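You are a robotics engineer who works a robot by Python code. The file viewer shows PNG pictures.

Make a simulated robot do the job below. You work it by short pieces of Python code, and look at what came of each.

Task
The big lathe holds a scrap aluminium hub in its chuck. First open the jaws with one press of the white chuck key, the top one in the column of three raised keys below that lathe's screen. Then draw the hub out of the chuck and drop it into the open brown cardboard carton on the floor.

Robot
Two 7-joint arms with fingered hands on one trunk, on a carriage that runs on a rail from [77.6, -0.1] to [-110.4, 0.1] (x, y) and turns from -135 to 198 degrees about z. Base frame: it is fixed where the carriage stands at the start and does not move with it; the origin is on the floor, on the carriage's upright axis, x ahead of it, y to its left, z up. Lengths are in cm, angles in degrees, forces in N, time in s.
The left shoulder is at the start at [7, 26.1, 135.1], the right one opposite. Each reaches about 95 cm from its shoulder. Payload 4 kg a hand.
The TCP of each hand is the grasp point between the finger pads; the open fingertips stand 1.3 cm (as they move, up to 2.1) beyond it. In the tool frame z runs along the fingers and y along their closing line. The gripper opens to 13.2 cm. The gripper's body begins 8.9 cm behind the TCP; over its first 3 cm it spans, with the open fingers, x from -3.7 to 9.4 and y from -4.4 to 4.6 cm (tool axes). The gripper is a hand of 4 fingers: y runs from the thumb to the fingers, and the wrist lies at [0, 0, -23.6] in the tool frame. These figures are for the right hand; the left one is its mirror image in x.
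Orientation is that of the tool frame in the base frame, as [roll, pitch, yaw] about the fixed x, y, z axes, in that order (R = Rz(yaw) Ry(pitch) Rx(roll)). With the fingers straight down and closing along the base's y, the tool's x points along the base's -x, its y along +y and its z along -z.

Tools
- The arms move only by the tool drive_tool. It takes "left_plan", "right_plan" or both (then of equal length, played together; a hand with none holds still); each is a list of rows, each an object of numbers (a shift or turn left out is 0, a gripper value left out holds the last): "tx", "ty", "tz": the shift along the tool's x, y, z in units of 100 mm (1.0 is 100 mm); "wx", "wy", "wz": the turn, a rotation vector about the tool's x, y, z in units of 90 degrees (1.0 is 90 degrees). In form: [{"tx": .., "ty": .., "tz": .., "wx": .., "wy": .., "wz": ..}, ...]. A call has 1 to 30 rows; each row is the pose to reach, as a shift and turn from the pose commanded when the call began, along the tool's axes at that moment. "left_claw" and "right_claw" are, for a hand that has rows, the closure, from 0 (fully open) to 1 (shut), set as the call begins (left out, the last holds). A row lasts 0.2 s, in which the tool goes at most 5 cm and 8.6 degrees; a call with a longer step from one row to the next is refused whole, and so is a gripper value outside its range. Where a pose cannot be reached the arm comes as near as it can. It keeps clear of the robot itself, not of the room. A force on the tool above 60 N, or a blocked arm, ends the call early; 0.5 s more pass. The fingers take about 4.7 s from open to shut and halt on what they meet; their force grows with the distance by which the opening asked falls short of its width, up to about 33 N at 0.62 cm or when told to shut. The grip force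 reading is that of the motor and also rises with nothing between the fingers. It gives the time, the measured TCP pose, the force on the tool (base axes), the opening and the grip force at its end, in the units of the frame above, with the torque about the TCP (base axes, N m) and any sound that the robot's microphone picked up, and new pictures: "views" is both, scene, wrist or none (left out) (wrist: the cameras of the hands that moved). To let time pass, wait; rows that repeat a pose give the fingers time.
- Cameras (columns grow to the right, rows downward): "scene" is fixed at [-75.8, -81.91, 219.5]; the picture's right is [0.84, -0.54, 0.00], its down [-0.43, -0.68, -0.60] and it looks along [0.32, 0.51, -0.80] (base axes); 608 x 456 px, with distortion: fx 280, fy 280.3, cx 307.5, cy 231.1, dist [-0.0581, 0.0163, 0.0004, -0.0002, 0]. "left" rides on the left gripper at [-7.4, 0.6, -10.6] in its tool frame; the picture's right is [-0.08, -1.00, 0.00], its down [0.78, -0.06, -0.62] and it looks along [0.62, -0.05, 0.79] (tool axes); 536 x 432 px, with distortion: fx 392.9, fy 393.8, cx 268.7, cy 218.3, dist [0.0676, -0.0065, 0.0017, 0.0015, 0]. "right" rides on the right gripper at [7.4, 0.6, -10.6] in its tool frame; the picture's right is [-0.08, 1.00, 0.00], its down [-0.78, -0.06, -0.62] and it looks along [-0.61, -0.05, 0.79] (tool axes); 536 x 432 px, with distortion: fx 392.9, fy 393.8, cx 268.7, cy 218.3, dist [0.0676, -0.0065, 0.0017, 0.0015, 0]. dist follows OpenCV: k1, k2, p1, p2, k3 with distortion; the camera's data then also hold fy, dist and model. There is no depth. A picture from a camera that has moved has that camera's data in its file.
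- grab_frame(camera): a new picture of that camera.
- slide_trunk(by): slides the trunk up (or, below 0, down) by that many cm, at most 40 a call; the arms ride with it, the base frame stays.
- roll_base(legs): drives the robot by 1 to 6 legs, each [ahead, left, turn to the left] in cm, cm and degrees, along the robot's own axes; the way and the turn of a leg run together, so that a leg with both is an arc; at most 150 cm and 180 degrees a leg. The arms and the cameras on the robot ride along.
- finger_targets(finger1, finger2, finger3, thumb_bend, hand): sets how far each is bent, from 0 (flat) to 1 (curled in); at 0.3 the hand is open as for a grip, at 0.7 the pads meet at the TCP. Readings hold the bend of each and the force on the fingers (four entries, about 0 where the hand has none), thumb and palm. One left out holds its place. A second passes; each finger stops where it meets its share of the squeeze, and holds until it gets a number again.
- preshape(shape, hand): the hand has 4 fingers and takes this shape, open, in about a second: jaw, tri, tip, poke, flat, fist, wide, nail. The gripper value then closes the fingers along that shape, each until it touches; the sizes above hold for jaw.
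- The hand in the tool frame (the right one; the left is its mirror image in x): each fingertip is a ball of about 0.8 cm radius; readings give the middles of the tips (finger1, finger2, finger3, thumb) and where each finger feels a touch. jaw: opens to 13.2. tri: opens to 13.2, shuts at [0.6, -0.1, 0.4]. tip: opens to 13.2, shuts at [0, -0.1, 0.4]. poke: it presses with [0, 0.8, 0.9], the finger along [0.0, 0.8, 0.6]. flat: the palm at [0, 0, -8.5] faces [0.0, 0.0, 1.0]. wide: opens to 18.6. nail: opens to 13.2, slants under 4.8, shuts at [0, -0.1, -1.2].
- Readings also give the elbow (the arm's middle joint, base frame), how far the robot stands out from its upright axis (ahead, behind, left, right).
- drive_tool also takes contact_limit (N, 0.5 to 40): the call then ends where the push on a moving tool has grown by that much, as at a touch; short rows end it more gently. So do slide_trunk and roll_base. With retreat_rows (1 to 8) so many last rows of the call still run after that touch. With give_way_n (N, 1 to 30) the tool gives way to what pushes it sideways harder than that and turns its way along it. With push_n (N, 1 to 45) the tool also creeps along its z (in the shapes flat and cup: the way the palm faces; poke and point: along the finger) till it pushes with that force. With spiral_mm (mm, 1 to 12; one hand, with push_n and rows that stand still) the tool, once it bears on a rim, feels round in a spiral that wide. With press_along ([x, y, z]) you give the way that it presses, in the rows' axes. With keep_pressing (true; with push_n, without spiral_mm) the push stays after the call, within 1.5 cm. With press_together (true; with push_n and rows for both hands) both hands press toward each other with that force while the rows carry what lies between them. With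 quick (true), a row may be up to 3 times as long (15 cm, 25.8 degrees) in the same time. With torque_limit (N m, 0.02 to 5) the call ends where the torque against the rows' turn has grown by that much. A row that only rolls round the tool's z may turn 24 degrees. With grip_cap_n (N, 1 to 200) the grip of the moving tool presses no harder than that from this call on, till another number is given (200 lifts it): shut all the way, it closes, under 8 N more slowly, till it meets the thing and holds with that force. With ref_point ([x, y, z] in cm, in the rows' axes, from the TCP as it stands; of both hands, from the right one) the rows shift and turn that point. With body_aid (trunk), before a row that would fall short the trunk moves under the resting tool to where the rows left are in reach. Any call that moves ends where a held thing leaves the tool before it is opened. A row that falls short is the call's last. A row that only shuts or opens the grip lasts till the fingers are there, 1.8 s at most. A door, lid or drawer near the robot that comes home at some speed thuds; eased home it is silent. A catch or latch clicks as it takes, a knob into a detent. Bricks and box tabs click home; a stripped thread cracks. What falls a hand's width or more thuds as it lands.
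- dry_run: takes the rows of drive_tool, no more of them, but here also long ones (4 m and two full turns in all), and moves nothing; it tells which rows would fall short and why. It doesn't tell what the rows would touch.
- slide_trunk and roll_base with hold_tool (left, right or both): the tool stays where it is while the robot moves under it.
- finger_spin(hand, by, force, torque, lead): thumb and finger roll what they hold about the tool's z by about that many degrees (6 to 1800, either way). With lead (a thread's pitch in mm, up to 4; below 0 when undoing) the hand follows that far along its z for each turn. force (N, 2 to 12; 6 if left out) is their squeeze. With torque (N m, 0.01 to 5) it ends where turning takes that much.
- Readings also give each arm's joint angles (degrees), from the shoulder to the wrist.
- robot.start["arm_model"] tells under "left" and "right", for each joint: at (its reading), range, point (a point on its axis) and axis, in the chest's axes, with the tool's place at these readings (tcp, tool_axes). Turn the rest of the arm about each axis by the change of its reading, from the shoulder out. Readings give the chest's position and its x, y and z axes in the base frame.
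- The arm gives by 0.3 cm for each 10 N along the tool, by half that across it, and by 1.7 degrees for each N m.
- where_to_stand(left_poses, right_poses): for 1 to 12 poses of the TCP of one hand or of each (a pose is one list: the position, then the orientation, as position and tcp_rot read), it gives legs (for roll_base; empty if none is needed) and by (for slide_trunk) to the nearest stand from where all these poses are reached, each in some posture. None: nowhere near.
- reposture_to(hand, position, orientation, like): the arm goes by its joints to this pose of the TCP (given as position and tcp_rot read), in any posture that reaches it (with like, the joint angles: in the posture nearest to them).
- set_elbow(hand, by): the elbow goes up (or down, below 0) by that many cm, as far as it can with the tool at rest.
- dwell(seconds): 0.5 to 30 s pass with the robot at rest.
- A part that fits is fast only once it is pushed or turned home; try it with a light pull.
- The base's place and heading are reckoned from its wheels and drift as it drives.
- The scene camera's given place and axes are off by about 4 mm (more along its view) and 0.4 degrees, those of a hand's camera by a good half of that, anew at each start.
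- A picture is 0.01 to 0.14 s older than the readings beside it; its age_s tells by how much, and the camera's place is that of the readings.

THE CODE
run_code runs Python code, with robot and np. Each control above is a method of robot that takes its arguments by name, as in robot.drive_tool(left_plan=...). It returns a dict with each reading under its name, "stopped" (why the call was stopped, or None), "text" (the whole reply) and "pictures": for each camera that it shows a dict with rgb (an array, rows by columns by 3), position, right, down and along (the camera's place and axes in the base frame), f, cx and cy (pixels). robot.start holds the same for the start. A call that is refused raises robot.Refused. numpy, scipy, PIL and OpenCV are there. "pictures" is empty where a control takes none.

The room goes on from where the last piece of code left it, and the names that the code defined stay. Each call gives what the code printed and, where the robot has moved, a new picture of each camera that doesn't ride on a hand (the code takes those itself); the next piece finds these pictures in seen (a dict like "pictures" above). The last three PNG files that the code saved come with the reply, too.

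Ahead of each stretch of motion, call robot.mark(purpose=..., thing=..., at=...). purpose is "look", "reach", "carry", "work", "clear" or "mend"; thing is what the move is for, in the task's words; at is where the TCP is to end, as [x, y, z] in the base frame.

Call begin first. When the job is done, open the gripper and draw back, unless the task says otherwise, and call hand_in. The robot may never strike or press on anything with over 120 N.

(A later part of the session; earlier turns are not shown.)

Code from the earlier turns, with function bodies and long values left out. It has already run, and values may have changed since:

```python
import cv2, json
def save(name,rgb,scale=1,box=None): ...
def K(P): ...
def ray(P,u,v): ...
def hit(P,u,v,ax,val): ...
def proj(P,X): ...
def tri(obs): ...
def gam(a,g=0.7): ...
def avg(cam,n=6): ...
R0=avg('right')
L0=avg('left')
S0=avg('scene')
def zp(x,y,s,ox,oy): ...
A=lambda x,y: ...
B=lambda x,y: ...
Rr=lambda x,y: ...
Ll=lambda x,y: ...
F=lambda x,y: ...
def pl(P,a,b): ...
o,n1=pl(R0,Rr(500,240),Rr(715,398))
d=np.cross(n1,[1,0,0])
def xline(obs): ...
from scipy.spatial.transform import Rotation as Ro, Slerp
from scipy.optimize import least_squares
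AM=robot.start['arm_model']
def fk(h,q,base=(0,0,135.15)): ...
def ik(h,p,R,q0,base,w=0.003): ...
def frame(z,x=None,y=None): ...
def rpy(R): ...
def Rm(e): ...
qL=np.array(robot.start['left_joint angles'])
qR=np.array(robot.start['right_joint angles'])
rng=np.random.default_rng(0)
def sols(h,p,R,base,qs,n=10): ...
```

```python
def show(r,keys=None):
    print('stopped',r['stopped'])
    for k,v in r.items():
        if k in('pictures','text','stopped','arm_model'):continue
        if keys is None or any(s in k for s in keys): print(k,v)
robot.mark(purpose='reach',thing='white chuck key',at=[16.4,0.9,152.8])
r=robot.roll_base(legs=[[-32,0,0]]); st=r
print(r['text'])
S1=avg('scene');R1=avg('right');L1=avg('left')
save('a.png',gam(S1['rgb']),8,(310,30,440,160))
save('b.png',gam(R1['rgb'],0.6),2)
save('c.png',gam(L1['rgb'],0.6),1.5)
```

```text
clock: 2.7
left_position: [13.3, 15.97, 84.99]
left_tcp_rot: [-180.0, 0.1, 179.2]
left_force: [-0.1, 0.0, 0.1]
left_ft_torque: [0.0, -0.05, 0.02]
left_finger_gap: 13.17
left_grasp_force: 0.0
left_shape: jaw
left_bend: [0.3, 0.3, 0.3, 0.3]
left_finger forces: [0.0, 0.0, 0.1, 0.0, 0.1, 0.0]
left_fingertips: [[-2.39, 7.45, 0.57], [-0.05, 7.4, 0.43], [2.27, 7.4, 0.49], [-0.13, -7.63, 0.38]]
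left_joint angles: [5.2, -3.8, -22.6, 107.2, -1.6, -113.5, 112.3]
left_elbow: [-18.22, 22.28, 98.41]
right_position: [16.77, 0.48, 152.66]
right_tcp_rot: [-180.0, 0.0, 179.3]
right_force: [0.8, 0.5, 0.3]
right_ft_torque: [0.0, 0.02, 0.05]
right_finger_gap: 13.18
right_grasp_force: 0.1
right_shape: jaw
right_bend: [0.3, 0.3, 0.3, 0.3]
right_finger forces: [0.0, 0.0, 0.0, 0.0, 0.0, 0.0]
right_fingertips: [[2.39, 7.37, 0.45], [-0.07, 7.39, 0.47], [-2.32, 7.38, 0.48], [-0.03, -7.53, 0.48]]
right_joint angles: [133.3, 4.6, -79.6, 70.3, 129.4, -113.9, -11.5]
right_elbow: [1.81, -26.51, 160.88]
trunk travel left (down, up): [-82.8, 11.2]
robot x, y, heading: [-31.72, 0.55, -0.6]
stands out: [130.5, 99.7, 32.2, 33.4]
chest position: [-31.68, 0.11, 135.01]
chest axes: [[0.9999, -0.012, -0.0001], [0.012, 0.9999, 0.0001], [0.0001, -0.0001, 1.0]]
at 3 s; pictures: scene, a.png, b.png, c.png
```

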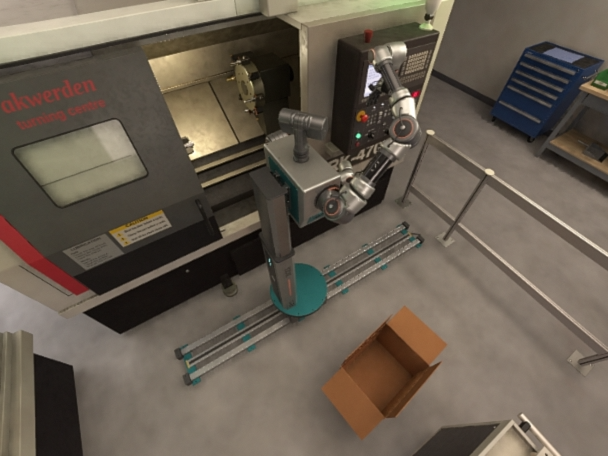

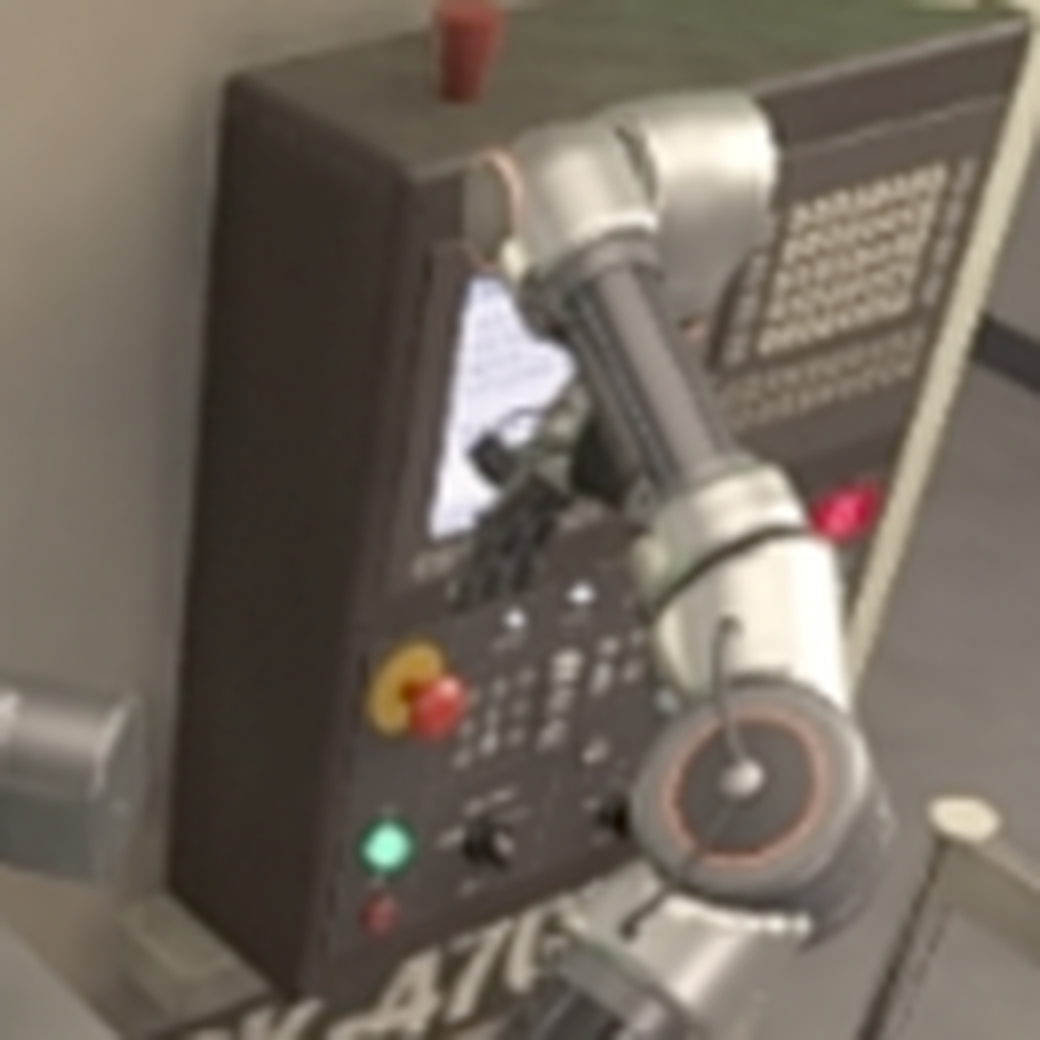

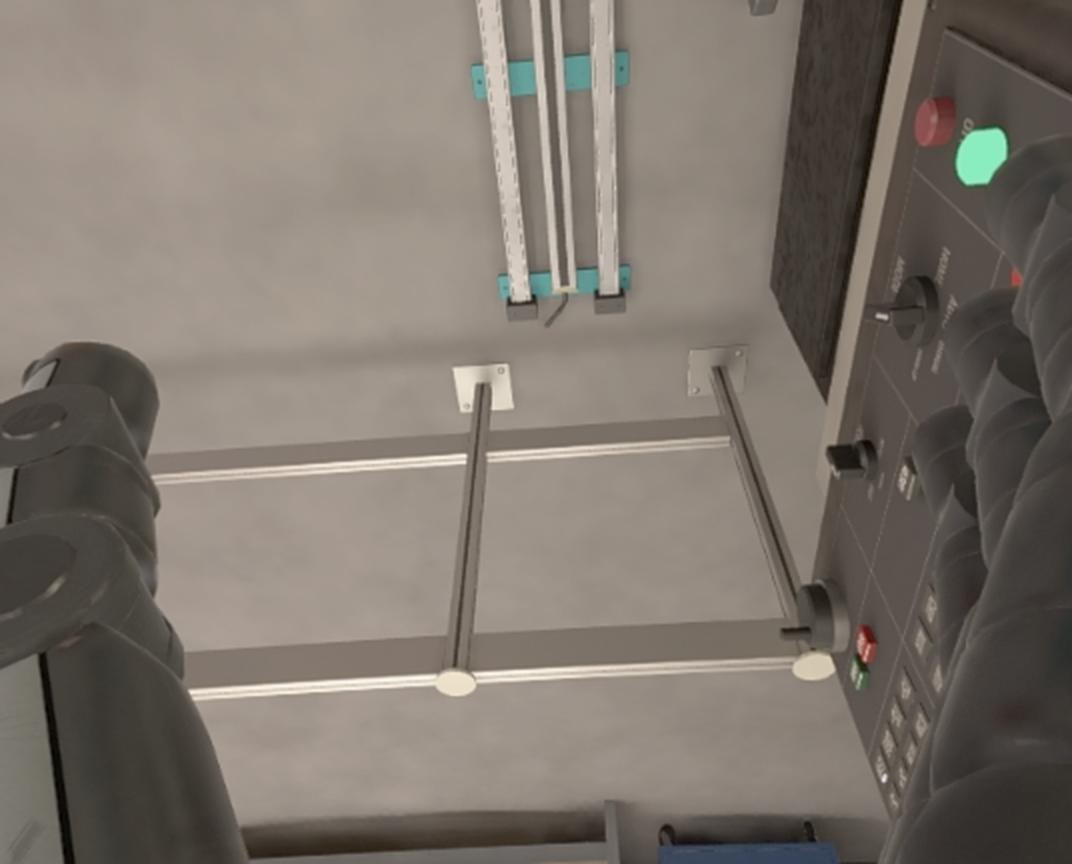

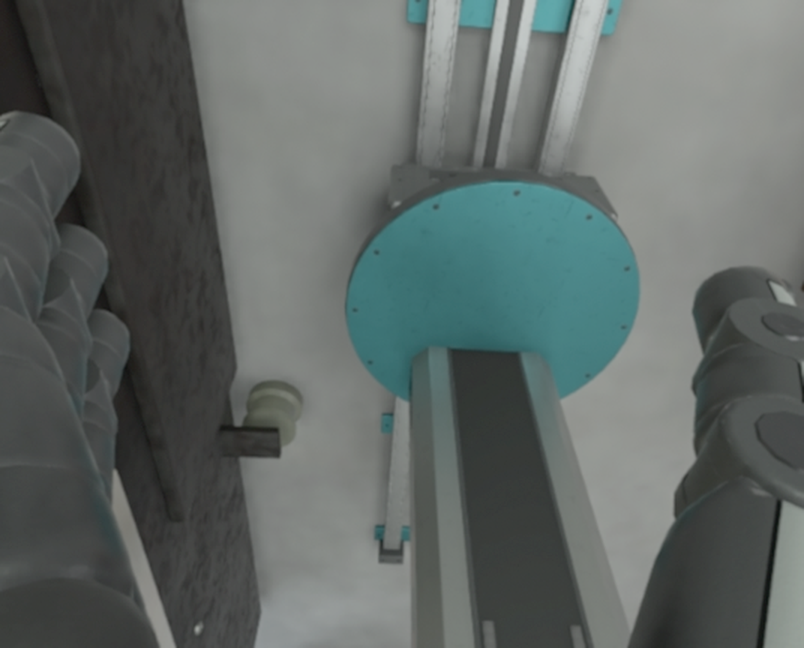

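```python
A8=lambda x,y:zp(x,y,8,310,30)
for n,p in dict(k1=(567,665),k2=(558,700),k3=(552,735),lamp1=(514,620),lamp2=(582,595),estop=(410,690),grn=(387,845),lone=(596,748)).items(): print(n,hit(S1,*A8(*p),1,21.5))
print('HOLD R0/R1',tri([(R1,*Ll(862,645)),(R0,*Rr(585,640))]))
print('grn',tri([(R1,*Ll(978,157)),(S1,*A8(387,845))]))
print('lone',tri([(R1,*Ll(906,478)),(S1,*A8(596,748))]))
print('post',proj(R1,[120.72,-22.55,85.03]),Ll(455,682))
# rectified panel
def rect(P,y,x0,x1,z0,z1,s=20):
    xs=np.arange(x0,x1,1/s);zs=np.arange(z1,z0,-1/s);X,Z=np.meshgrid(xs,zs)
    uv=proj(P,np.stack([X.ravel(),np.full(X.size,y),Z.ravel()],1)).reshape(*X.shape,2).astype(np.float32)
    return cv2.remap(P['rgb'],uv[...,0],uv[...,1],cv2.INTER_CUBIC)
save('a.png',gam(rect(S1,21.5,17,60,110,150,20)))
base=(-31.68,0.69*-1,135.01)
for yaw in (0,15,30,45):
  z=(np.sin(np.radians(yaw)),np.cos(np.radians(yaw)),-0.2)
  for nm,x in dict(camtop=(0,0,1),camleft=(-1,0,0)).items():
    o=sols('right',[37,20,133],frame(z,x=x),base,qR,5)
    print(yaw,nm,[(q.round(0),fk('right',q,base)[2][3].round(0)) for _,q in o[:2]])
```

```text
k1 [ 39.14  21.5  134.05]
k2 [ 38.98  21.5  131.36]
k3 [ 39.14  21.5  128.49]
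lamp1 [ 32.91  21.5  139.25]
lamp2 [ 39.13  21.5  139.33]
estop [ 24.19  21.5  136.68]
grn [ 24.36  21.5  124.4 ]
lone [ 44.22  21.5  125.79]
HOLD R0/R1 (array([ 60.56,  21.14, 125.44]), [array([0.7, 0.2]), array([-1. , -0.2])])
grn (array([ 24.04,  20.94, 124.78]), [array([ 1.8, -1.2]), array([0.3, 0.1])])
lone (array([ 42.82,  20.44, 126.75]), [array([-0.5,  1. ]), array([-0.2,  0.1])])
post [[227.45 342.15]] (227.0, 340.5)
0 camtop [(array([ 85.,   4., -67.,  64., 127., -45.,  40.]), array([ 12., -27., 133.])), (array([ 96.,   5., -85.,  58., 155., -41.,  26.]), array([ 12., -26., 139.]))]
0 camleft [(array([ 83.,   4., -64.,  64., 123., -46., -48.]), array([ 12., -26., 132.])), (array([ 115.,  -11., -144.,   42., -124.,  -57.,  -97.]), array([  9., -18., 148.]))]
15 camtop [(array([ 106.,    8., -101.,   76.,  164.,  -12.,   32.]), array([ 11., -29., 145.])), (array([ 106.,    8., -101.,   76.,  164.,  -12.,   32.]), array([ 11., -29., 145.]))]
15 camleft [(array([ 81.,  10., -73.,  85.,  87., -27., -10.]), array([ 12., -30., 130.])), (array([ 58., -12., -29.,  83.,  59., -64., -25.]), array([  7., -17., 118.]))]
30 camtop [(array([ 121.,    2., -120.,   88.,  164.,   15.,   54.]), array([  8., -25., 153.])), (array([ 49., -23., -26.,  90.,  30., -66.,  77.]), array([  2., -11., 115.]))]
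30 camleft [(array([ 64.,   1., -56.,  92.,  41., -44.,  11.]), array([  9., -25., 120.])), (array([ 54., -11., -39.,  92.,  37., -57.,  -6.]), array([  6., -17., 116.]))]
45 camtop [(array([ 61.,  -4., -58.,  93.,  15., -53., 127.]), array([  8., -21., 118.])), (array([ 102.,    8., -111.,   91.,    4.,  -33., -163.]), array([ 12., -29., 142.]))]
45 camleft [(array([ 64.,  -1., -63.,  93.,  15., -51.,  31.]), array([  9., -23., 120.]))]
at 3 s; pictures: a.png
```

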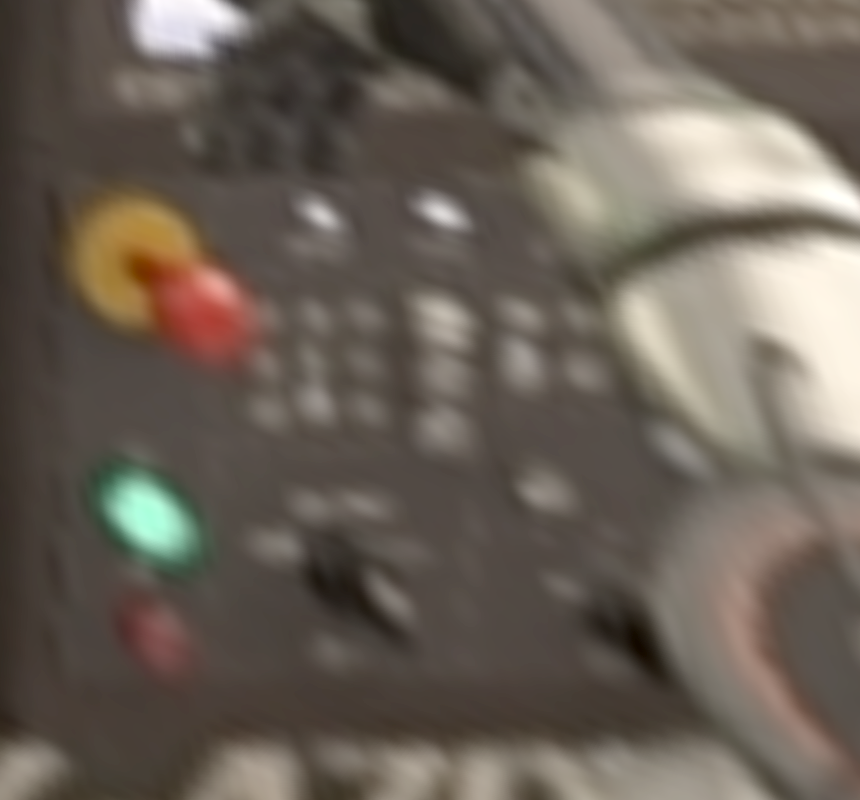

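```python
robot.mark(purpose='reach',thing='white chuck key',at=[38.5,19.5,134.4])
r=robot.preshape(shape='poke',hand='right'); st=r
show(r,['right_'])
S2=avg('scene');R2=avg('right')
save('a.png',gam(S2['rgb'],0.55),12,(345,55,415,125))
im=gam(R2['rgb'],0.55).copy()
Rr_=Rm(r['right_tcp_rot']);p=np.array(r['right_position'])
im=cv2.resize(im,None,fx=2,fy=2,interpolation=cv2.INTER_CUBIC)
for t in r['right_fingertips']:
    u=proj(R2,p+Rr_@np.array(t))[0];cv2.circle(im,tuple(int(x) for x in (u+.5)*2),4,(255,0,0),-1)
save('b.png',im)
```

```text
stopped None
right_position [16.76, 0.49, 152.67]
right_tcp_rot [-180.0, 0.0, 179.3]
right_force [-0.2, -0.7, 0.8]
right_ft_torque [0.0, 0.01, 0.02]
right_finger_gap 0.0
right_grasp_force 0.1
right_shape poke
right_bend [0.81, 0.79, 0.81, 0.92]
right_finger forces [0.0, 0.0, 0.1, 0.1, 0.1, 0.0]
right_fingertips [[2.31, 0.91, -2.97], [0.05, 1.19, -3.0], [-2.27, 0.93, -2.95], [-0.01, 0.27, 0.25]]
right_joint angles [133.3, 4.6, -79.6, 70.2, 129.4, -113.9, -11.5]
right_elbow [1.81, -26.51, 160.88]
at 4 s; pictures: scene, a.png, b.png
```

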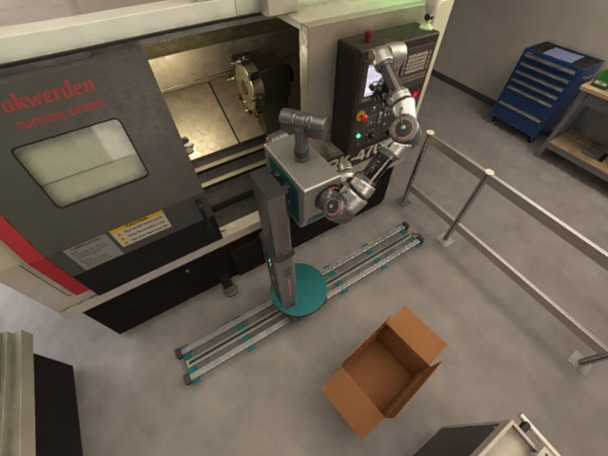

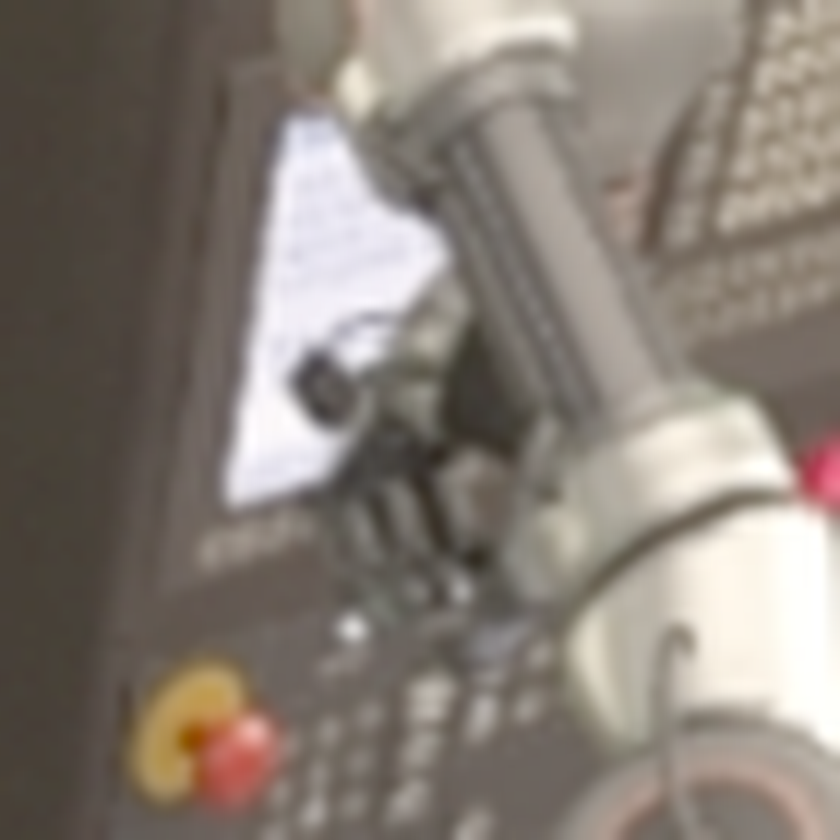

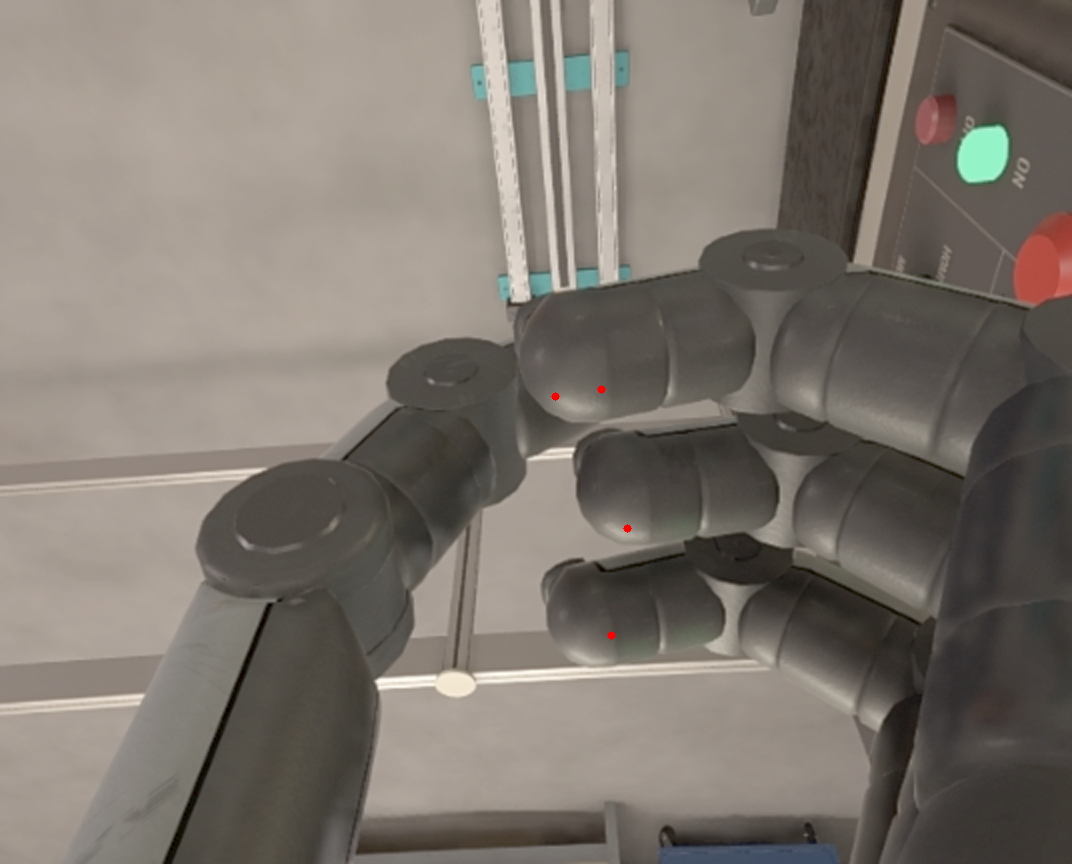

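```python
from scipy.interpolate import CubicSpline, PchipInterpolator
from scipy.spatial.transform import RotationSpline
def pose(h,r=None):
    r=r or st; return np.array(r[h+'_position'],float),Rm(r[h+'_tcp_rot'])
def curbase(r=None):
    r=r or st; a=r['chest axes'][0]; return (r['chest position'][0],np.degrees(np.arctan2(a[1],a[0])),r['chest position'][2])
def path(wps,n,ref=(0,0,0),ease=0.6):
    ref=np.array(ref,float)
    P=np.array([p+R@ref for p,R in wps]);Rs=Ro.from_matrix([R for p,R in wps])
    d=[max(np.linalg.norm(wps[i+1][0]-wps[i][0])/5,np.degrees((Rs[i].inv()*Rs[i+1]).magnitude())/8.6,1e-3) for i in range(len(wps)-1)]
    t=np.r_[0,np.cumsum(d)];t/=t[-1]
    cs=CubicSpline(t,P,bc_type='natural'); rs=RotationSpline(t,Rs) if len(wps)>2 else Slerp(t,Rs)
    u=np.linspace(0,1,400);RR=rs(u);PP=cs(u)-RR.apply(ref)
    c=np.maximum(np.linalg.norm(np.diff(PP,axis=0),axis=1)/5,np.degrees((RR[:-1].inv()*RR[1:]).magnitude())/8.6);c=np.r_[0,np.cumsum(c)];c/=c[-1]
    s=np.arange(1,n+1)/n; s=(1-ease)*s+ease*(0.5-0.5*np.cos(np.pi*s))
    uu=np.clip(np.interp(s,c,u),0,1);RR=rs(uu)
    return list(zip(cs(uu)-RR.apply(ref),RR.as_matrix()))
def rows(p0R0,poses):
    p0,R0_=p0R0;out=[]
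    for p,R in poses:
        t=R0_.T@(p-p0)/10;w=Ro.from_matrix(R0_.T@R).as_rotvec()/(np.pi/2)
        out.append(dict(tx=float(t[0]),ty=float(t[1]),tz=float(t[2]),wx=float(w[0]),wy=float(w[1]),wz=float(w[2])))
    return out
def steps(p0R0,poses):
    a=[p0R0]+poses
    return max(np.linalg.norm(a[i+1][0]-a[i][0]) for i in range(len(poses))),max(np.degrees(Ro.from_matrix(a[i][1].T@a[i+1][1]).magnitude()) for i in range(len(poses)))
def sim(h,poses,q=None,base=None,every=2):
    q=np.array(st[h+'_joint angles']) if q is None else q; base=base or curbase()
    for i,(p,R) in enumerate(poses):
        q,e=ik(h,p,R,q,base,w=0.01);pts=fk(h,q,base)[2]
        if i%every==0 or i==len(poses)-1: print(i,'e%.2f'%e,q.round(0),'el',pts[3].round(0),'wr',pts[5].round(0),'tcp',p.round(0),'cam',(p+R@[-7.4 if h=='left' else 7.4,0.6,-10.6]).round(0))
    return q
def W(w,R): return (np.array(w,float)+R[:,2]*23.6,R)
key=np.array([38.5,21,134.4]);tipc=np.array([0,0.27,0.25])
Rk=frame((0.15,1,-0.17),x=(-1,0.15,0))
pre=key-[0,10,0]-Rk@tipc
PR=path([pose('right'),(pre,Rk)],24,ref=(0,0,-12))
print(steps(pose('right'),PR));sim('right',PR,every=3)
wl=[pose('left'),W((-7,23,105),frame((0,0.12,-1),x=(-1,0,0))),W((-18,34,104),frame((0,0.65,-0.75),x=(-1,0,0))),W((-25,49,114),frame((-0.25,0.97,-0.05),x=(-1,-0.25,-0.15)))]
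PL=path(wl,24,ref=(0,0,-23.6))
print(steps(pose('left'),PL));sim('left',PL)
print(robot.dry_run(left_plan=rows(pose('left'),PL),right_plan=rows(pose('right'),PR))['text'])
```

```text
(np.float64(1.7514668101557924), np.float64(4.509080073454508))
0 e0.00 [ 133.    5.  -80.   71.  129. -112.  -11.] el [  2. -27. 161.] wr [ 17.   0. 176.] tcp [ 17.   1. 152.] cam [ 10.   1. 163.]
3 e0.00 [ 129.    8.  -79.   75.  127. -104.  -11.] el [  4. -29. 159.] wr [ 19.  -1. 173.] tcp [ 19.   2. 150.] cam [ 12.   1. 160.]
6 e0.00 [124.  12. -79.  81. 124. -92. -10.] el [  6. -31. 156.] wr [ 21.  -4. 169.] tcp [ 22.   4. 147.] cam [ 14.   1. 157.]
9 e0.00 [116.  16. -79.  86. 120. -78. -10.] el [  7. -34. 152.] wr [ 24.  -6. 164.] tcp [ 25.   6. 143.] cam [ 17.   2. 153.]
12 e0.00 [108.  19. -78.  89. 115. -64. -12.] el [  9. -36. 147.] wr [ 27.  -8. 157.] tcp [ 29.   8. 140.] cam [ 21.   2. 148.]
15 e0.00 [100.  21. -76.  89. 113. -51. -17.] el [ 10. -37. 142.] wr [ 30. -10. 150.] tcp [ 32.   9. 138.] cam [ 24.   2. 144.]
18 e0.00 [ 91.  21. -73.  87. 114. -42. -25.] el [ 11. -37. 137.] wr [ 32. -12. 145.] tcp [ 35.  10. 136.] cam [ 27.   2. 140.]
21 e0.00 [ 85.  19. -68.  83. 116. -39. -33.] el [ 11. -36. 133.] wr [ 34. -12. 140.] tcp [ 38.  11. 135.] cam [ 29.   2. 138.]
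23 e0.00 [ 81.  18. -65.  81. 118. -38. -37.] el [ 11. -36. 131.] wr [ 35. -12. 138.] tcp [ 38.  11. 134.] cam [ 30.   2. 137.]
(np.float64(4.899524925712696), np.float64(6.889072338613799))
0 e0.00 [   3.   -3.  -23.  110.   -2. -114.  112.] el [-20.  23.  98.] wr [ 12.  16. 108.] tcp [12. 17. 85.] cam [19. 17. 95.]
2 e0.00 [  -4.   -1.  -23.  116.   -4. -113.  112.] el [-24.  24.  98.] wr [  7.  18. 108.] tcp [ 7. 18. 84.] cam [15. 19. 95.]
4 e0.00 [ -14.    2.  -23.  123.   -6. -111.  112.] el [-30.  26.  98.] wr [  2.  19. 107.] tcp [ 2. 20. 83.] cam [ 9. 21. 94.]
6 e0.00 [ -26.    6.  -23.  129.   -9. -105.  112.] el [-38.  29. 100.] wr [ -5.  22. 105.] tcp [-5. 24. 82.] cam [ 2. 24. 92.]
8 e0.00 [-37.  12. -20. 132. -15. -99. 112.] el [-44.  33. 104.] wr [-11.  26. 104.] tcp [-11.  31.  81.] cam [-4. 29. 92.]
10 e0.00 [-45.  18. -15. 132. -21. -94. 114.] el [-47.  37. 108.] wr [-15.  29. 104.] tcp [-15.  40.  82.] cam [-7. 35. 92.]
12 e0.00 [-52.  23.  -8. 131. -29. -92. 116.] el [-50.  40. 111.] wr [-18.  33. 104.] tcp [-18.  48.  86.] cam [-10.  42.  94.]
14 e0.00 [-59.  25.  -0. 131. -34. -92. 119.] el [-51.  42. 115.] wr [-20.  37. 105.] tcp [-21.  56.  91.] cam [-13.  48.  98.]
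16 e0.00 [-65.  26.   9. 131. -38. -94. 121.] el [-53.  43. 118.] wr [-22.  41. 107.] tcp [-24.  62.  97.] cam [-15.  54. 102.]
18 e0.01 [-66.  19.  21. 131. -42. -90. 116.] el [-55.  39. 118.] wr [-23.  44. 110.] tcp [-26.  66. 102.] cam [-18.  58. 107.]
20 e0.00 [-66.  15.  29. 131. -45. -88. 113.] el [-56.  38. 118.] wr [-24.  46. 112.] tcp [-29.  69. 107.] cam [-19.  61. 111.]
22 e0.00 [-66.  14.  35. 131. -46. -87. 113.] el [-56.  37. 118.] wr [-25.  48. 113.] tcp [-30.  71. 111.] cam [-21.  63. 114.]
23 e0.00 [-66.  14.  38. 131. -47. -87. 112.] el [-56.  37. 118.] wr [-25.  49. 114.] tcp [-31.  72. 113.] cam [-21.  63. 115.]
every row is in reach
left fingertips at the last pose, as now bent (base frame): [[-30.0, 72.9, 120.6], [-32.2, 72.3, 120.3], [-34.4, 71.7, 119.9], [-29.9, 72.0, 105.4]]
right fingertips at the last pose, as now bent (base frame): [[35.6, 8.3, 135.6], [37.9, 8.0, 135.9], [40.2, 7.6, 135.6], [38.4, 11.0, 134.5]]
at 4 s; pictures: scene
```

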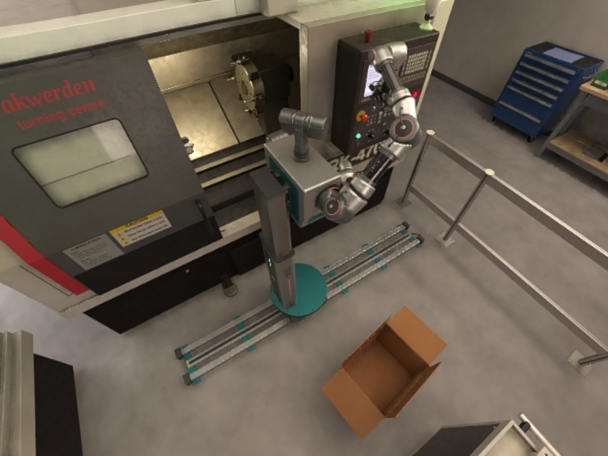

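```python
for n,p in dict(way=(700,950),step=(760,1075),sill_in=(805,1180),sill_out=(843,1240),brk=(985,1095)).items(): print(n,[hit(S0,*B(*p),1,y).round(0) for y in (40,50,60,70,80,90)])
wl=[pose('left'),W((-5,22,106),frame((-0.05,0.2,-1),x=(-1,0,0))),W((-13.5,34,105),frame((-0.2,0.72,-0.66),x=(-1,-0.15,0))),W((-17,48,107),frame((-0.35,0.93,0.05),x=(-0.93,-0.35,-0.1)))]
PL=path(wl,26,ref=(0,0,-23.6))
PR=path([pose('right'),(pre,Rk)],26,ref=(0,0,-12))
print(steps(pose('left'),PL));q=sim('left',PL)
Rg=frame((-1,0.1,0),x=(0,-1,0))
sim('left',path([PL[-1],(np.array([-50,91,107.]),Rg)],16,ref=(0,0,-23.6)),q=q,base=(-31.7,-0.7,125),every=3)
print(robot.dry_run(left_plan=rows(pose('left'),PL),right_plan=rows(pose('right'),PR))['text'])
```

```text
way [array([-39.,  40., 116.]), array([-36.,  50., 107.]), array([-33.,  60.,  99.]), array([-30.,  70.,  90.]), array([-27.,  80.,  82.]), array([-24.,  90.,  73.])]
step [array([-36.,  40.,  98.]), array([-33.,  50.,  88.]), array([-29.,  60.,  78.]), array([-26.,  70.,  68.]), array([-23.,  80.,  58.]), array([-20.,  90.,  48.])]
sill_in [array([-33.,  40.,  80.]), array([-30.,  50.,  69.]), array([-26.,  60.,  57.]), array([-23.,  70.,  46.]), array([-19.,  80.,  34.]), array([-16.,  90.,  23.])]
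sill_out [array([-30.,  40.,  67.]), array([-26.,  50.,  55.]), array([-22.,  60.,  43.]), array([-19.,  70.,  30.]), array([-15.,  80.,  18.]), array([-11.,  90.,   5.])]
brk [array([-10.,  40.,  81.]), array([-4., 50., 69.]), array([ 1., 60., 58.]), array([ 6., 70., 47.]), array([12., 80., 35.]), array([17., 90., 24.])]
(np.float64(4.081816006385819), np.float64(6.077588023359289))
0 e0.00 [   3.   -3.  -23.  109.   -2. -114.  112.] el [-19.  23.  98.] wr [ 12.  16. 108.] tcp [12. 17. 85.] cam [19. 17. 95.]
2 e0.00 [  -2.   -1.  -24.  114.   -4. -114.  112.] el [-23.  24.  98.] wr [  9.  17. 108.] tcp [ 9. 18. 84.] cam [16. 18. 95.]
4 e0.00 [  -9.    1.  -24.  120.   -7. -114.  112.] el [-27.  25.  98.] wr [  4.  18. 107.] tcp [ 4. 20. 84.] cam [12. 20. 94.]
6 e0.00 [ -17.    4.  -25.  126.  -10. -113.  112.] el [-33.  28.  99.] wr [ -1.  20. 107.] tcp [-2. 23. 83.] cam [ 6. 22. 94.]
8 e0.00 [ -26.    9.  -24.  130.  -14. -111.  112.] el [-38.  31. 100.] wr [ -6.  22. 106.] tcp [-7. 28. 83.] cam [ 1. 26. 93.]
10 e0.00 [ -33.   14.  -20.  132.  -18. -109.  114.] el [-42.  34. 103.] wr [ -9.  26. 105.] tcp [-11.  34.  83.] cam [-3. 31. 93.]
12 e0.00 [ -39.   18.  -16.  132.  -23. -109.  116.] el [-44.  37. 105.] wr [-12.  29. 105.] tcp [-15.  41.  85.] cam [-6. 37. 94.]
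14 e0.00 [ -43.   22.  -10.  131.  -27. -111.  117.] el [-46.  40. 108.] wr [-13.  32. 105.] tcp [-17.  48.  88.] cam [-8. 43. 95.]
16 e0.00 [ -47.   26.   -4.  130.  -31. -112.  119.] el [-47.  43. 110.] wr [-14.  36. 105.] tcp [-19.  55.  92.] cam [-10.  49.  98.]
18 e0.00 [ -51.   30.    2.  128.  -35. -113.  120.] el [-47.  45. 112.] wr [-15.  39. 106.] tcp [-21.  60.  96.] cam [-11.  53. 101.]
20 e0.00 [ -55.   32.    7.  126.  -38. -114.  121.] el [-48.  47. 114.] wr [-16.  43. 106.] tcp [-23.  64. 100.] cam [-13.  57. 104.]
22 e0.00 [ -58.   34.   12.  124.  -41. -115.  122.] el [-48.  48. 116.] wr [-16.  45. 106.] tcp [-24.  67. 104.] cam [-14.  60. 106.]
24 e0.00 [ -59.   35.   16.  122.  -44. -115.  122.] el [-49.  48. 117.] wr [-17.  47. 107.] tcp [-25.  69. 107.] cam [-14.  62. 108.]
25 e0.00 [ -60.   35.   18.  121.  -45. -115.  122.] el [-49.  48. 117.] wr [-17.  48. 107.] tcp [-25.  70. 108.] cam [-15.  63. 109.]
0 e0.01 [ -65.   33.   34.  133.  -42. -115.  108.] el [-50.  48. 110.] wr [-17.  49. 107.] tcp [-26.  71. 108.] cam [-15.  64. 109.]
3 e0.00 [ -65.   31.   41.  127.  -36. -113.  108.] el [-51.  47. 110.] wr [-19.  55. 107.] tcp [-31.  75. 108.] cam [-19.  70. 109.]
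6 e0.00 [ -63.   32.   50.  113.  -27. -112.  107.] el [-50.  48. 109.] wr [-21.  64. 107.] tcp [-38.  80. 107.] cam [-25.  78. 108.]
9 e0.00 [ -59.   38.   55.   93.  -20. -113.  106.] el [-47.  51. 109.] wr [-23.  74. 107.] tcp [-44.  86. 107.] cam [-31.  87. 108.]
12 e0.00 [ -55.   46.   56.   72.  -14. -113.  106.] el [-43.  55. 110.] wr [-25.  83. 107.] tcp [-48.  89. 107.] cam [-36.  94. 108.]
15 e0.00 [ -51.   53.   53.   54.  -10. -111.  107.] el [-39.  57. 111.] wr [-26.  89. 107.] tcp [-50.  91. 107.] cam [-39.  97. 108.]
every row is in reach
left fingertips at the last pose, as now bent (base frame): [[-23.9, 70.6, 115.9], [-26.1, 69.8, 115.7], [-28.2, 69.0, 115.5], [-24.9, 71.0, 100.8]]
right fingertips at the last pose, as now bent (base frame): [[35.6, 8.3, 135.6], [37.9, 8.0, 135.9], [40.2, 7.6, 135.6], [38.4, 11.0, 134.5]]
at 4 s; pictures: scene
```

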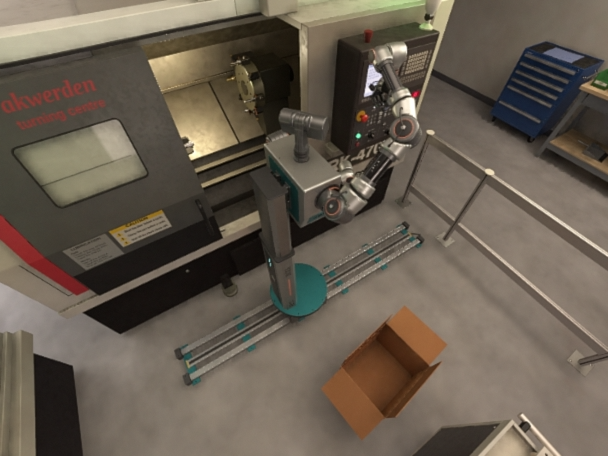

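```python
wl=[pose('left'),W((-6.5,21.5,106),frame((-0.05,0.2,-1),x=(-1,0,0))),W((-15.5,34,105),frame((-0.2,0.72,-0.66),x=(-1,-0.15,0))),W((-18,49,107),frame((-0.35,0.93,0.05),x=(-0.93,-0.35,-0.1)))]
PL=path(wl,26,ref=(0,0,-23.6))
robot.mark(purpose='reach',thing='white chuck key (right hand); scrap aluminium hub (left hand)',at=[float(v) for v in pre])
r=robot.drive_tool(left_plan=rows(pose('left'),PL),right_plan=rows(pose('right'),PR)); st=r
print(r['text'])
S3=avg('scene');R3=avg('right');L3=avg('left')
save('a.png',gam(R3['rgb'],0.75),2);save('b.png',gam(L3['rgb'],0.75),2)
```

```text
clock: 10.0
left_position: [-26.43, 70.87, 108.22]
left_tcp_rot: [87.2, 5.8, -159.4]
left_force: [0.2, 0.0, -1.1]
left_ft_torque: [0.03, 0.01, -0.04]
left_finger_gap: 13.18
left_grasp_force: 0.0
left_shape: jaw
left_bend: [0.3, 0.3, 0.3, 0.3]
left_finger forces: [0.0, 0.0, 0.1, 0.0, 0.1, 0.0]
left_fingertips: [[-2.39, 7.45, 0.57], [-0.05, 7.4, 0.43], [2.27, 7.4, 0.49], [-0.13, -7.63, 0.38]]
left_joint angles: [-47.3, 13.1, 31.6, 118.4, -61.0, -91.8, 105.3]
left_elbow: [-48.75, 36.6, 108.79]
right_position: [38.46, 10.6, 134.11]
right_tcp_rot: [99.5, 0.3, 171.2]
right_force: [0.3, -0.2, 0.3]
right_ft_torque: [0.0, -0.02, -0.02]
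right_finger_gap: 0.0
right_grasp_force: 0.2
right_shape: poke
right_bend: [0.8, 0.8, 0.8, 0.35]
right_finger forces: [0.0, 0.0, 0.0, 0.0, 0.1, 0.0]
right_fingertips: [[2.29, 1.06, -3.28], [-0.02, 1.1, -3.31], [-2.33, 1.08, -3.34], [0.02, -0.05, 0.26]]
right_joint angles: [82.3, 19.1, -66.3, 81.5, 118.9, -36.8, -38.0]
right_elbow: [10.79, -35.85, 131.57]
left joints allow a turn about the tool's z of: [290.0, -80.0]
right joints allow a turn about the tool's z of: [230.0, -140.0]
trunk travel left (down, up): [-82.8, 11.2]
robot x, y, heading: [-31.72, 0.55, -0.6]
stands out: [130.5, 99.7, 73.2, 43.7]
chest position: [-31.7, 0.11, 135.01]
chest axes: [[0.9999, -0.012, 0.0], [0.012, 0.9999, 0.0001], [0.0, -0.0001, 1.0]]
at 10 s; pictures: scene, a.png, b.png
```

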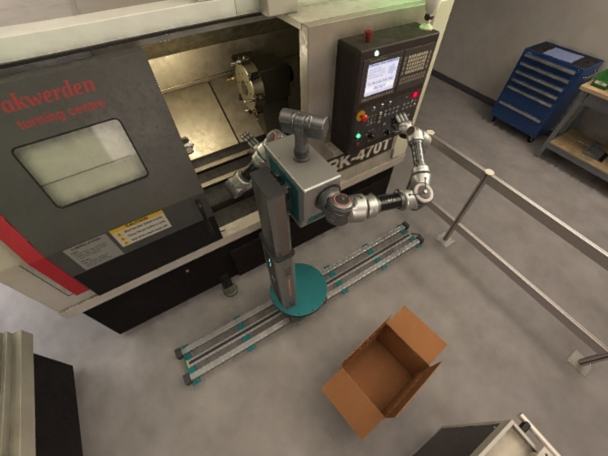

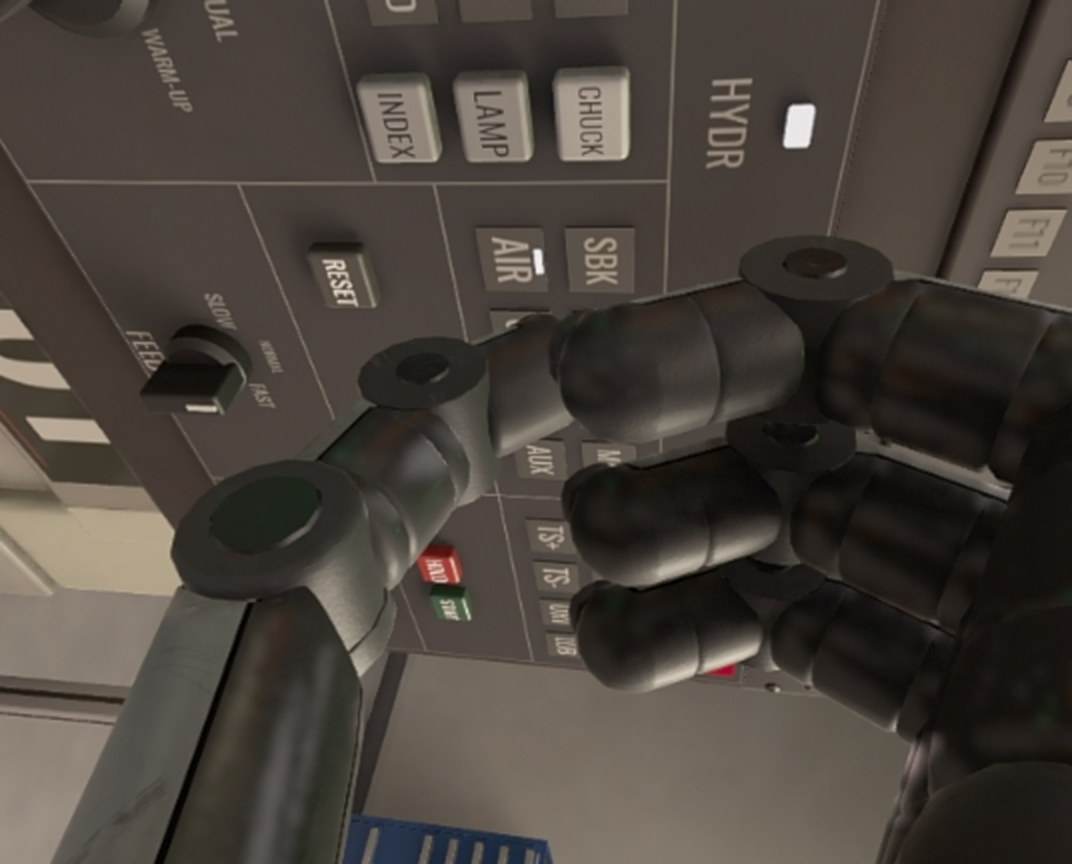

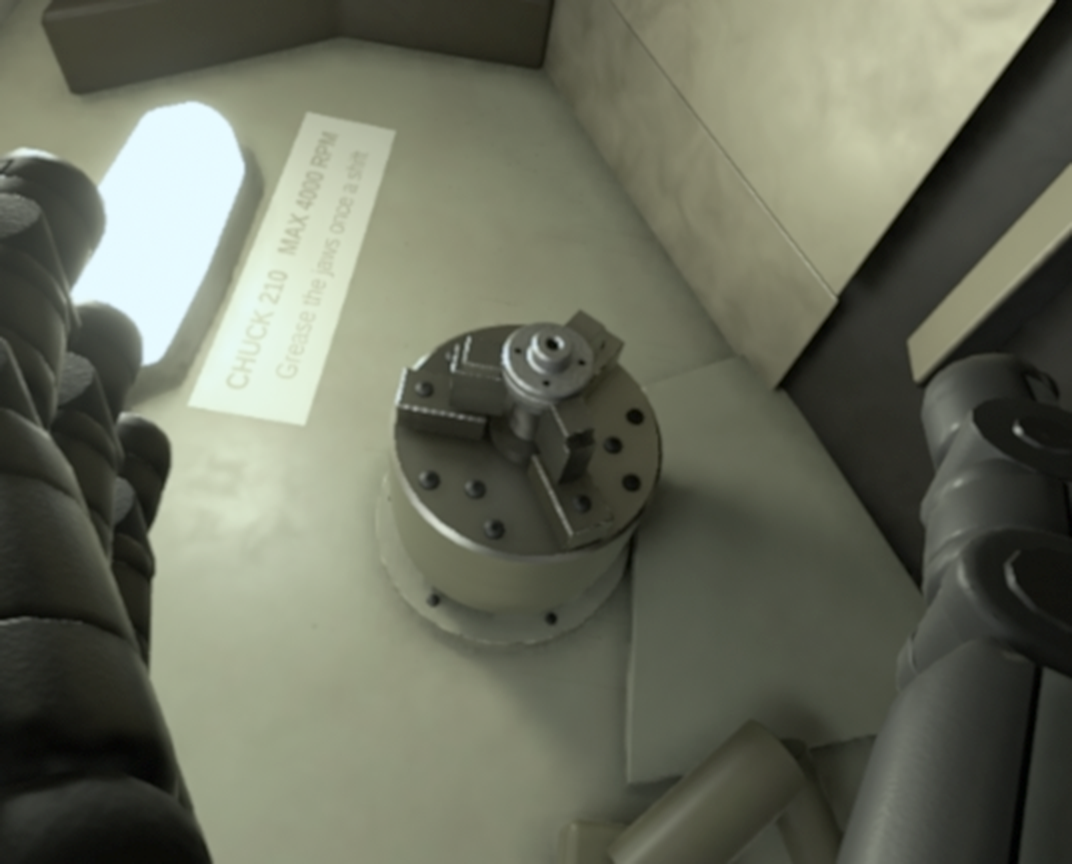

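```python
L3=avg('left',12);S3=avg('scene',12)
save('a.png',gam(L3['rgb'],0.65),7,(185,145,345,305))
save('b.png',gam(S3['rgb'],0.8),24,(170,126,210,166))
im=np.hstack([cv2.resize(gam(R1['rgb'],0.7)[210:350,400:480],None,fx=7,fy=7,interpolation=cv2.INTER_CUBIC),cv2.resize(gam(R3['rgb'],0.7)[20:160,145:205],None,fx=7,fy=7,interpolation=cv2.INTER_CUBIC)]);save('c.png',im)
print('RESET',tri([(R1,*Ll(905,479)),(R3,*Ll(338,283))]))
print('HOLD',tri([(R1,*Ll(862,645)),(R3,*Ll(434,570))]))
print('START',tri([(R1,*Ll(857,674)),(R3,*Ll(449,609))]))
print('CHUCK w scene',tri([(S1,*A8(567,665)),(R3,*Ll(590,120))]))
for y in (20,20.3,20.6,21): print(hit(R3,*Ll(590,120),1,y),hit(R3,*Ll(489,124),1,y),hit(R3,*Ll(396,125),1,y))
print('hub end',tri([(S3,*B(374,806)),(L3,*Ll(552,345))]))
```

```text
RESET (array([ 43.83,  21.07, 125.53]), [array([ 0.1, -0.2]), array([0.3, 0.3])])
HOLD (array([ 60.43,  21.09, 125.41]), [array([ 0.5, -0.5]), array([0.4, 0.9])])
START (array([ 64.06,  21.21, 125.43]), [array([ 0.3, -0.2]), array([0.2, 0.5])])
CHUCK w scene (array([ 39.06,  21.58, 133.92]), [array([-0.2,  0.2]), array([2. , 2.5])])
[ 38.18  20.   134.03] [ 38.21  20.   131.53] [ 38.19  20.   129.14]
[ 38.32  20.3  133.99] [ 38.36  20.3  131.45] [ 38.34  20.3  129.02]
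[ 38.46  20.6  133.95] [ 38.5   20.6  131.37] [ 38.48  20.6  128.9 ]
[ 38.65  21.   133.89] [ 38.69  21.   131.26] [ 38.67  21.   128.74]
hub end (array([-56.4 ,  95.41, 105.36]), [array([ 0. , -0.2]), array([0.7, 0.8])])
at 10 s; pictures: a.png, b.png, c.png
```

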